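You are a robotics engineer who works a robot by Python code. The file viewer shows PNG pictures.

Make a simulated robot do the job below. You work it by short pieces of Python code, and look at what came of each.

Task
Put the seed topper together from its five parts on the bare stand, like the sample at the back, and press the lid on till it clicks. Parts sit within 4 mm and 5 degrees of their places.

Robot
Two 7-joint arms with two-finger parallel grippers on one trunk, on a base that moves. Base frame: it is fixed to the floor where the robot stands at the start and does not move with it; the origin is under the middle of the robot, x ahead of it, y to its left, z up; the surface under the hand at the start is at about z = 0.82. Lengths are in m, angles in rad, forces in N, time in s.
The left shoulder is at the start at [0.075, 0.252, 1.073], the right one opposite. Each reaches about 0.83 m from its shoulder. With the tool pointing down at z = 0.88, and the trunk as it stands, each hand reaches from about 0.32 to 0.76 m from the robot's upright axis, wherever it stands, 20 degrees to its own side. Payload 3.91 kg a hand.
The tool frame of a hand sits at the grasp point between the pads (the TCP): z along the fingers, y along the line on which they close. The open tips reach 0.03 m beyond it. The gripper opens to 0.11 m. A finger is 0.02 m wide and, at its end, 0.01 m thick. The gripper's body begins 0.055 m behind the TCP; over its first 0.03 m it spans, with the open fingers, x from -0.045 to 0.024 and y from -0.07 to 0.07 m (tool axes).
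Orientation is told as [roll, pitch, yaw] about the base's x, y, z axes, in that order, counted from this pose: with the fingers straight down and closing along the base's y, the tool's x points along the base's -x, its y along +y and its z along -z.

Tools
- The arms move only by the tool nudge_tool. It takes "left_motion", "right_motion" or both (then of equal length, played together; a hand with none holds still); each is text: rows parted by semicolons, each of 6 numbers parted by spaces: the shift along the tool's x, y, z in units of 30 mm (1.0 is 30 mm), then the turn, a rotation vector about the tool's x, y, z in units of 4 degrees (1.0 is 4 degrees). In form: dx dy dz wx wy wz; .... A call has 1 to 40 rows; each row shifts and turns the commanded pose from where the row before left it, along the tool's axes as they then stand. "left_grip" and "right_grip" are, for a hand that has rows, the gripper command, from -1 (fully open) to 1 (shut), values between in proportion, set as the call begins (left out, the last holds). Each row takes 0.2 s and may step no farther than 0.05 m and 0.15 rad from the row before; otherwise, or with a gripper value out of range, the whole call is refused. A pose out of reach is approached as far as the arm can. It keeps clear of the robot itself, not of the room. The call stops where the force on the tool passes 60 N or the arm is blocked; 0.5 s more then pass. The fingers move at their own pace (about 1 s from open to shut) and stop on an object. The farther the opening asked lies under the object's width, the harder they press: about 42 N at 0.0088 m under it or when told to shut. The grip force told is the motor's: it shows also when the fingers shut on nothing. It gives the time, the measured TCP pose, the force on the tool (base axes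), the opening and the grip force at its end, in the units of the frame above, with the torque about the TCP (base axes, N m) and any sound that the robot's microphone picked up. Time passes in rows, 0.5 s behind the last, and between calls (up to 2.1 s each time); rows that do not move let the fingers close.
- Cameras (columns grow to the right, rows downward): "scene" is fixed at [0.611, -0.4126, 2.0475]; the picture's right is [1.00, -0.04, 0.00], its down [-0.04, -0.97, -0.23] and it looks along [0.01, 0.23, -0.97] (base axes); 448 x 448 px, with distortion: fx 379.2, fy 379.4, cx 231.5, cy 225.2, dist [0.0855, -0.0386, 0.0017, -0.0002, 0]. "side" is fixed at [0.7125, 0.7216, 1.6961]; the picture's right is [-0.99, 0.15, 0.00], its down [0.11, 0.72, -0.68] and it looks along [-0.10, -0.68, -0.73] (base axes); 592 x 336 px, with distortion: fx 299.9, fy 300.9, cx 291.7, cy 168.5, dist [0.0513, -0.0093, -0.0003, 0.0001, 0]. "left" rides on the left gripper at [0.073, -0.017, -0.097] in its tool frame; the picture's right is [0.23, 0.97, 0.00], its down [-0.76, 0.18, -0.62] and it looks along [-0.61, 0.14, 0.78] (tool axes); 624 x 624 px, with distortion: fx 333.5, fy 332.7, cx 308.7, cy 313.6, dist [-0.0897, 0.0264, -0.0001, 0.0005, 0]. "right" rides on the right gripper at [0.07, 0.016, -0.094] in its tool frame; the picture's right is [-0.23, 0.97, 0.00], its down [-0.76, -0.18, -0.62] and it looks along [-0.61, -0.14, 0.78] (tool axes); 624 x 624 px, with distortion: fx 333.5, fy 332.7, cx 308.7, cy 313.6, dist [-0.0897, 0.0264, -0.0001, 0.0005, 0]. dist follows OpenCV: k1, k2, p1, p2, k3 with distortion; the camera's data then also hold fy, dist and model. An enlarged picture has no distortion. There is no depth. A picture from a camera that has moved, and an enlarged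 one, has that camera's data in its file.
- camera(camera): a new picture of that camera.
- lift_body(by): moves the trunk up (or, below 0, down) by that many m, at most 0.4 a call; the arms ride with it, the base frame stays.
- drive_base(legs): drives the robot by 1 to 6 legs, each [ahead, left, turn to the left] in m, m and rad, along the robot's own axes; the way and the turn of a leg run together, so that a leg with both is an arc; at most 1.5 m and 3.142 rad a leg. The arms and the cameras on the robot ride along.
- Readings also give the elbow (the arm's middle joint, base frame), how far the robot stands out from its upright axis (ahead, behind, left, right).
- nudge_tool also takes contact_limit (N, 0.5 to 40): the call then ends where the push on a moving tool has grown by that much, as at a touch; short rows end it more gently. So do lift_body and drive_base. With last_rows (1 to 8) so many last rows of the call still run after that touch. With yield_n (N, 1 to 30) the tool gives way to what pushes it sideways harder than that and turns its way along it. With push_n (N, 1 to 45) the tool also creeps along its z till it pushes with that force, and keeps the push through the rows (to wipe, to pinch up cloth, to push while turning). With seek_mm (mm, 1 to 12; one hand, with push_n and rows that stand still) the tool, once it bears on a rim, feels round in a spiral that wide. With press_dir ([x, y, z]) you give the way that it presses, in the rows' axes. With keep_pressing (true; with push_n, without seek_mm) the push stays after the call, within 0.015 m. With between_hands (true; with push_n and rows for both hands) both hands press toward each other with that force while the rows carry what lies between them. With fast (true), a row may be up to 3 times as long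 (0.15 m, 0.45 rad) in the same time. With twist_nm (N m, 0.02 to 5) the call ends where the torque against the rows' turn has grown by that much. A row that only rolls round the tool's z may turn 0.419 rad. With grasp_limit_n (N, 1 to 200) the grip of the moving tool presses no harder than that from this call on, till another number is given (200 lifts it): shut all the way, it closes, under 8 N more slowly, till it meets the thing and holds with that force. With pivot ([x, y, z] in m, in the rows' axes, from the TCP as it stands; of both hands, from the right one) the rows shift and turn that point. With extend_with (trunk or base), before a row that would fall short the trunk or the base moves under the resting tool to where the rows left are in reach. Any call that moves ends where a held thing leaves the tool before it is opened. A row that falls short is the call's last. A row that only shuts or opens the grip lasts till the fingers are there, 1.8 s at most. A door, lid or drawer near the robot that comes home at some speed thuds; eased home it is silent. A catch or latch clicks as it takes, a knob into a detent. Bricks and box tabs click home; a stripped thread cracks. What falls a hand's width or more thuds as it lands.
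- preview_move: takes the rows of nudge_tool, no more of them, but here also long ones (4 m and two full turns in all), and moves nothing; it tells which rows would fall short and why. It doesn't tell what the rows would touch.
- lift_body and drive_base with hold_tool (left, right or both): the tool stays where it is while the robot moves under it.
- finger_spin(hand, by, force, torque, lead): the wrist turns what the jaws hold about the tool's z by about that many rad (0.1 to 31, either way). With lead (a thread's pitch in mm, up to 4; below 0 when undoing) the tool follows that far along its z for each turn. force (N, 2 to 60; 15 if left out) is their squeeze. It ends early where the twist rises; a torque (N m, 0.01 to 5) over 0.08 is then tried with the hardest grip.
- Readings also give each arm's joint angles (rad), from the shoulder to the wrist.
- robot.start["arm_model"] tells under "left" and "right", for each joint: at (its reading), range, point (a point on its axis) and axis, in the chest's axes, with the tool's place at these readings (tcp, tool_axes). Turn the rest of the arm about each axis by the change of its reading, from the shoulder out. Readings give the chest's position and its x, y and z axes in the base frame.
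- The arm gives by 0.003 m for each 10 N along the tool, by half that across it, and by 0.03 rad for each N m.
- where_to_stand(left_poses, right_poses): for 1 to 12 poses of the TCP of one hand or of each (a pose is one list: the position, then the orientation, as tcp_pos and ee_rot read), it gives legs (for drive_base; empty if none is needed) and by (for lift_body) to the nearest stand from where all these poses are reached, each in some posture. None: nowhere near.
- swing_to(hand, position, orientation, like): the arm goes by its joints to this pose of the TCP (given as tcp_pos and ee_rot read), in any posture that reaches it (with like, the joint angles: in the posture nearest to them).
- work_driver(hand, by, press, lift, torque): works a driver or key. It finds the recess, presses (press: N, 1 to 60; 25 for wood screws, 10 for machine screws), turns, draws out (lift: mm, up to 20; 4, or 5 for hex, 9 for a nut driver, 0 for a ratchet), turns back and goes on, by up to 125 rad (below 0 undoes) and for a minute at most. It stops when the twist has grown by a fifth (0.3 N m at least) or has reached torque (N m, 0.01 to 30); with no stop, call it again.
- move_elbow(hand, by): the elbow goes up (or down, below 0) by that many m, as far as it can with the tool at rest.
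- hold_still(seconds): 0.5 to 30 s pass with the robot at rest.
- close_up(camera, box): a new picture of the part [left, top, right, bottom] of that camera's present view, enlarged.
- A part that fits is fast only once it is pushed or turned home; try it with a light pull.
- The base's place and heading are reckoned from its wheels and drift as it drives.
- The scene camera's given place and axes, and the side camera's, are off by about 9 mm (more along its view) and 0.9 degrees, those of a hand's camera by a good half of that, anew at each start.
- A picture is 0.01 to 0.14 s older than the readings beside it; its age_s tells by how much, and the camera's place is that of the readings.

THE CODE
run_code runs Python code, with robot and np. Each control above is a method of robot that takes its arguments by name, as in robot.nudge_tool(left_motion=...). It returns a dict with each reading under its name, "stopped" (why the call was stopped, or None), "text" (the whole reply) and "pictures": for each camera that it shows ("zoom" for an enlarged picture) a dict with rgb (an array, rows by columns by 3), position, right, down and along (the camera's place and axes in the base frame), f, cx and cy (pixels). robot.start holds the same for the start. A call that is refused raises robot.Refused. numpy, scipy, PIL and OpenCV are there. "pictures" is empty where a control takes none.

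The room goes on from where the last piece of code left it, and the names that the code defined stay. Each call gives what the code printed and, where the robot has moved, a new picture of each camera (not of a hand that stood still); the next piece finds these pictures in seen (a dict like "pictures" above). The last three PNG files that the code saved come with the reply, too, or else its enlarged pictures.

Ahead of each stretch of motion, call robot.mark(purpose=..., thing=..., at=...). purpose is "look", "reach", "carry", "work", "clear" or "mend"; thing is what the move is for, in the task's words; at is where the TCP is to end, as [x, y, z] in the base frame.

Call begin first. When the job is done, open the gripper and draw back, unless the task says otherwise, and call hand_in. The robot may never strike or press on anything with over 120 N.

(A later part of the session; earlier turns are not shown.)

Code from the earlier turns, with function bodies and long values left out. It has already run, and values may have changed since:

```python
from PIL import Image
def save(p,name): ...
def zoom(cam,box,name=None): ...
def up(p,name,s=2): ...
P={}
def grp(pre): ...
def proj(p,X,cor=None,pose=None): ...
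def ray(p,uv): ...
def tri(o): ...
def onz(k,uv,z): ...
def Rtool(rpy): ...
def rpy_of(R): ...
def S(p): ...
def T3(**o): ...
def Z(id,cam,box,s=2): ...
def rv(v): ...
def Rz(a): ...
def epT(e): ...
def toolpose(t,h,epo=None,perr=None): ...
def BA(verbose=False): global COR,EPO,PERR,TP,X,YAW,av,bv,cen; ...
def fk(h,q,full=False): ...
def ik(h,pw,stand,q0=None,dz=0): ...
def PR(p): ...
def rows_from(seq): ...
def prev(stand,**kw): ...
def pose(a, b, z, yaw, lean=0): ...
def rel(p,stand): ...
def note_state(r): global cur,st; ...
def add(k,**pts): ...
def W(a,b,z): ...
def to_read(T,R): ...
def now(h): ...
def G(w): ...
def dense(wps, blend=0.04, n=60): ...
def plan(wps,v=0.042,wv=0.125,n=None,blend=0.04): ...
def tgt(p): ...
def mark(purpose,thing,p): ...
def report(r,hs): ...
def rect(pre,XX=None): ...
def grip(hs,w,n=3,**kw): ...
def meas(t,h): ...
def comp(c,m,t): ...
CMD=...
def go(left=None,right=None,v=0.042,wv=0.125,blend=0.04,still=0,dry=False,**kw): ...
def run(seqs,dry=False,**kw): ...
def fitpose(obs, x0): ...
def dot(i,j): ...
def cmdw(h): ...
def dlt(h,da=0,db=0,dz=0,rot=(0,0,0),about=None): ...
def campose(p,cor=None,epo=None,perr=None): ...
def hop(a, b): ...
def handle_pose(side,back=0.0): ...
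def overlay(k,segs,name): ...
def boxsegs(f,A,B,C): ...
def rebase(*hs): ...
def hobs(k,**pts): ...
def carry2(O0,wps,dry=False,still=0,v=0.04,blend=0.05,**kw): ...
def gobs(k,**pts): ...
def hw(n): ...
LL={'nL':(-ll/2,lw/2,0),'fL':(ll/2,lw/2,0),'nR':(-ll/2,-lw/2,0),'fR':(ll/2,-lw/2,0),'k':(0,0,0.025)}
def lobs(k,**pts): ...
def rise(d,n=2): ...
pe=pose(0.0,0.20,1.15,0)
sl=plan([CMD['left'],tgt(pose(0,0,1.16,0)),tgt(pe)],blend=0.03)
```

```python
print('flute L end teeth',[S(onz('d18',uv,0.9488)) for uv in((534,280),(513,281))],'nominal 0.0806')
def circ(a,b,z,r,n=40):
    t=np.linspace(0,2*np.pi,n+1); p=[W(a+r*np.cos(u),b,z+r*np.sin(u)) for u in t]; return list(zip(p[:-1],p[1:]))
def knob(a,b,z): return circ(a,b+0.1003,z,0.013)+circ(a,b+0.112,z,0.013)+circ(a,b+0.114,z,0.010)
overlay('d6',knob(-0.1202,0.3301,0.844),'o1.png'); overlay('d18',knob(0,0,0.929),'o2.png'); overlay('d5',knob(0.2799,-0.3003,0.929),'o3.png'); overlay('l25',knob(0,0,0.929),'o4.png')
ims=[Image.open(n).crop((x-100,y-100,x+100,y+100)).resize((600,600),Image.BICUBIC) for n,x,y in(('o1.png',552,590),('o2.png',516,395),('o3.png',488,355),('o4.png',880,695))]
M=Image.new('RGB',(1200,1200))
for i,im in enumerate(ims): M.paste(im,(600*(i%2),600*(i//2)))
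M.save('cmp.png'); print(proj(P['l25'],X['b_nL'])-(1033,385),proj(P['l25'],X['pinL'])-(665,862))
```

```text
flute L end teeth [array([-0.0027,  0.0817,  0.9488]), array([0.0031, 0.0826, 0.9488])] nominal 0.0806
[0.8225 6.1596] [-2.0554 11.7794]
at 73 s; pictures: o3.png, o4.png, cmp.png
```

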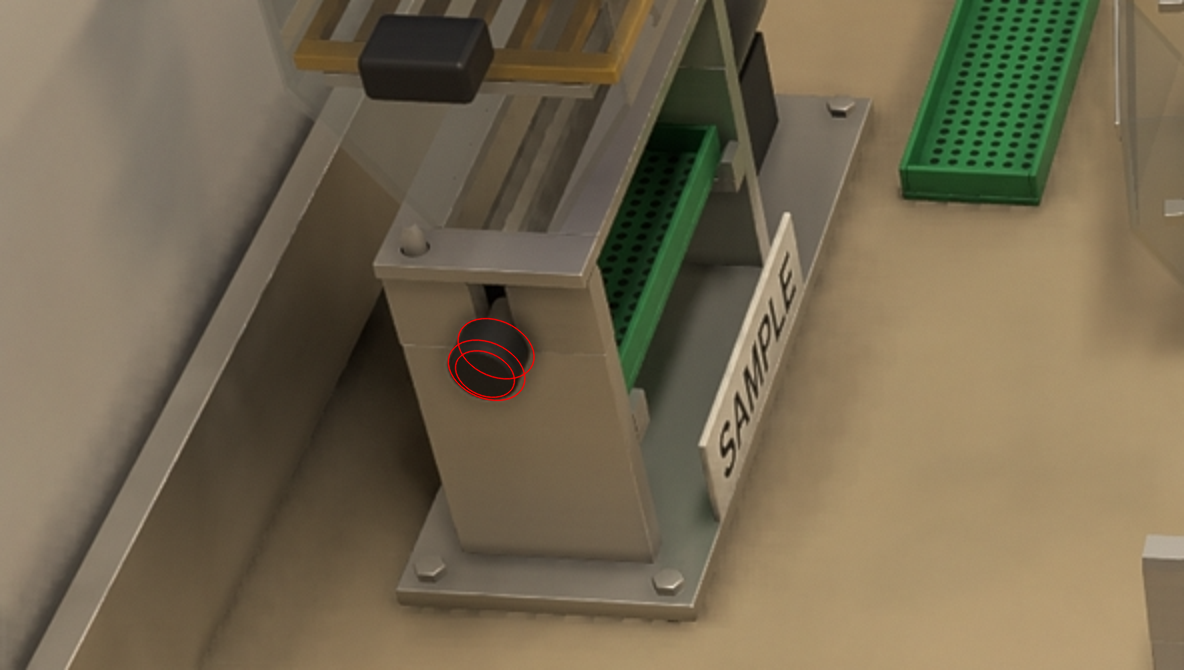

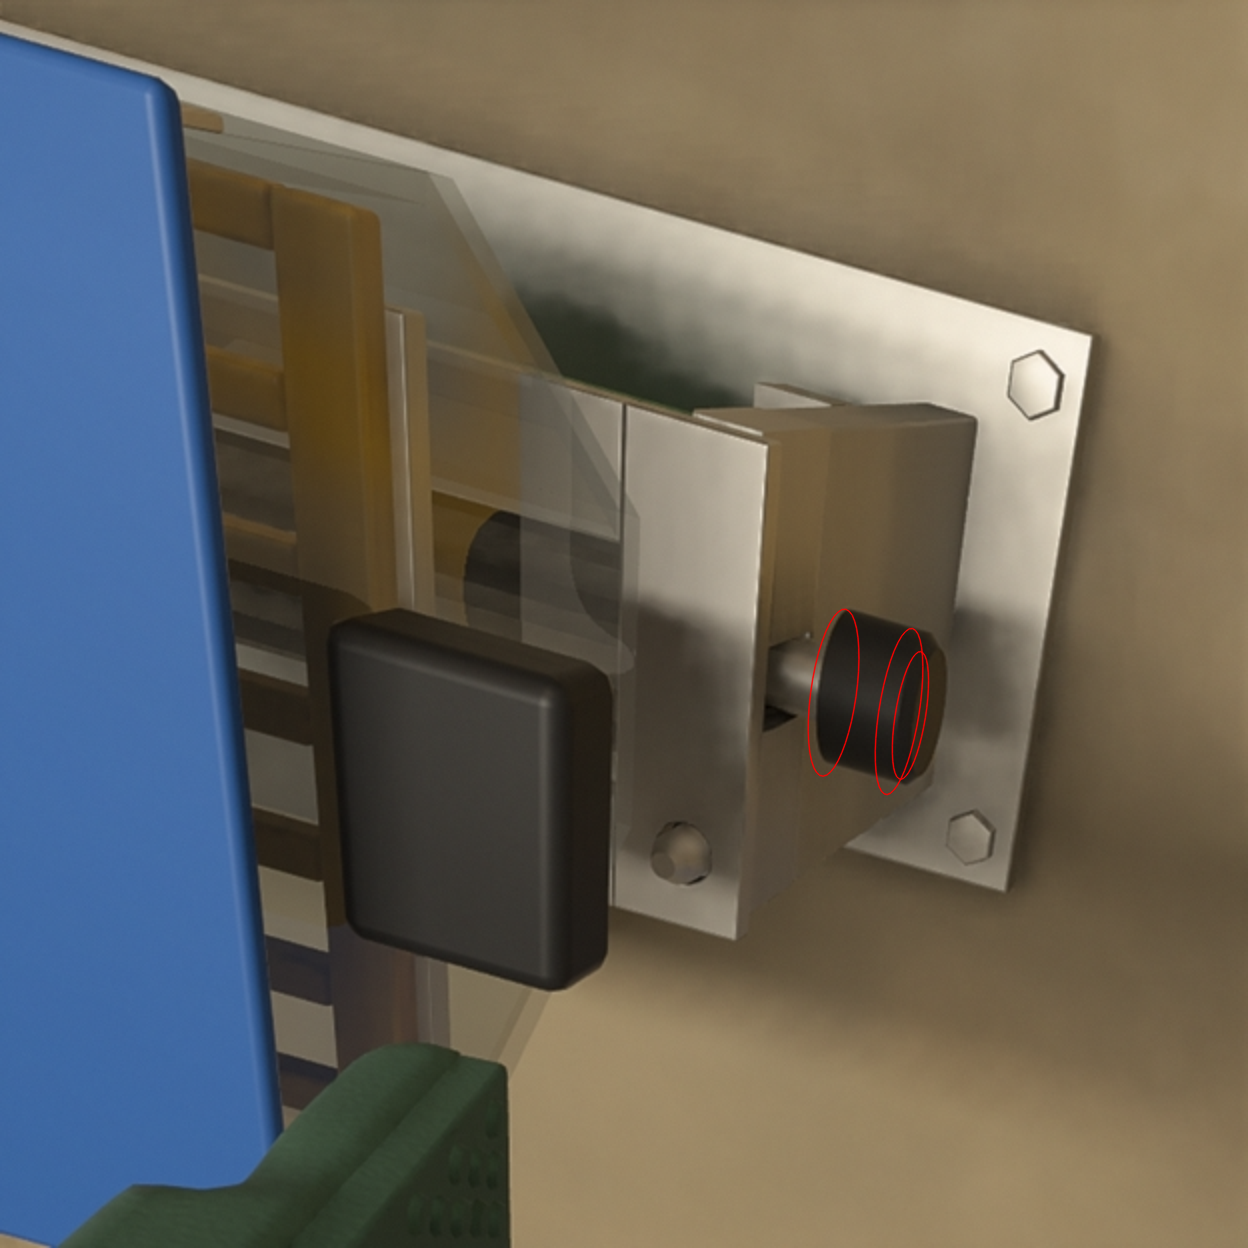

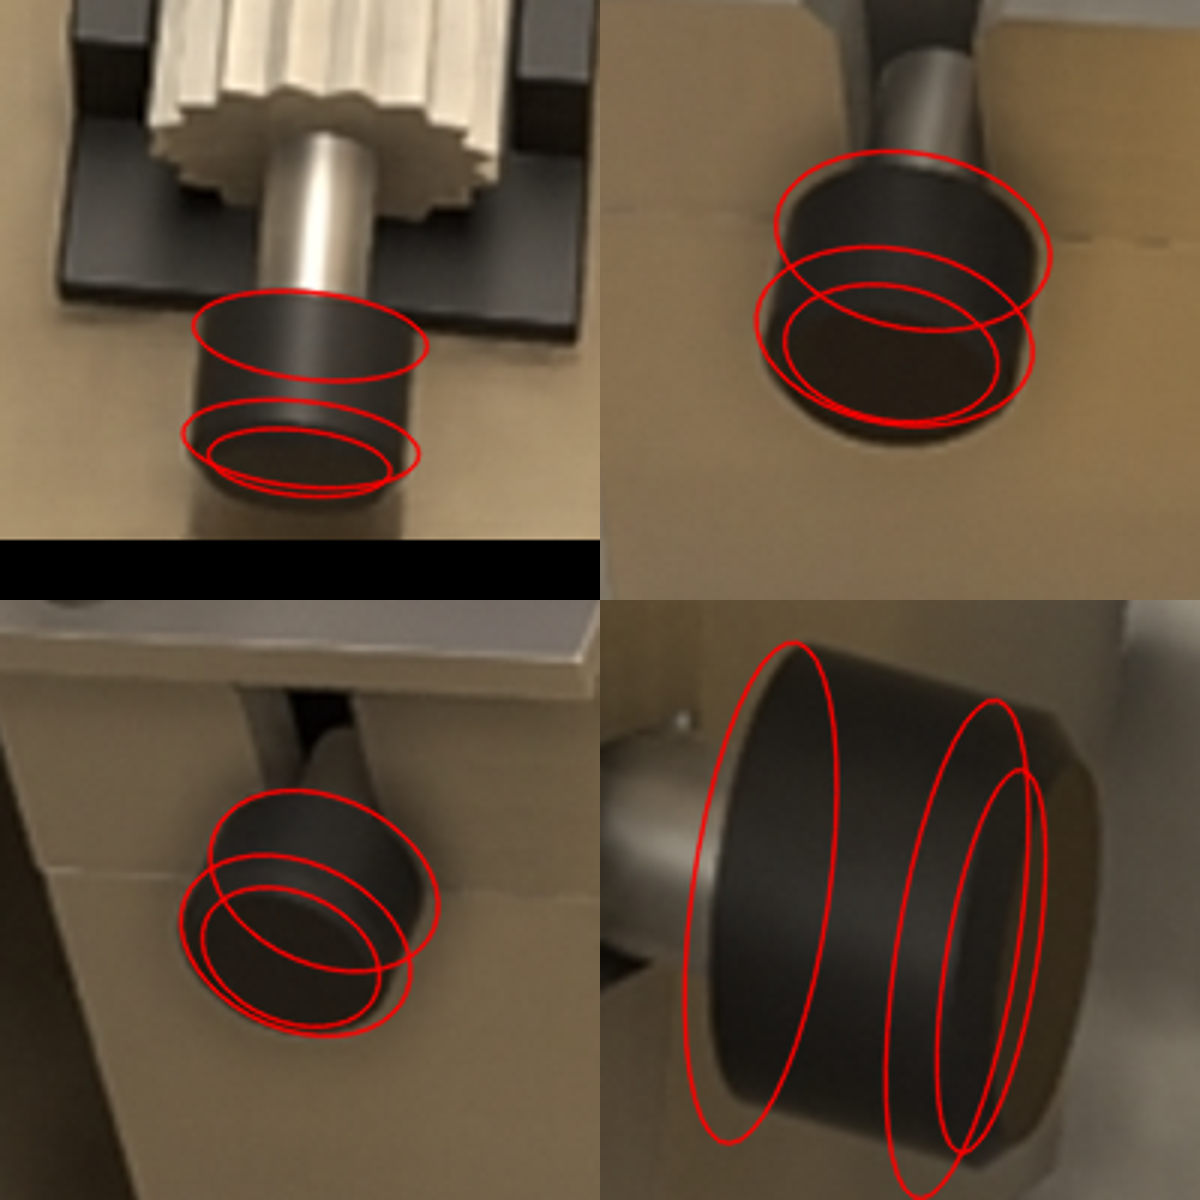

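Request:
hand_in()

```text
Handed in.
```

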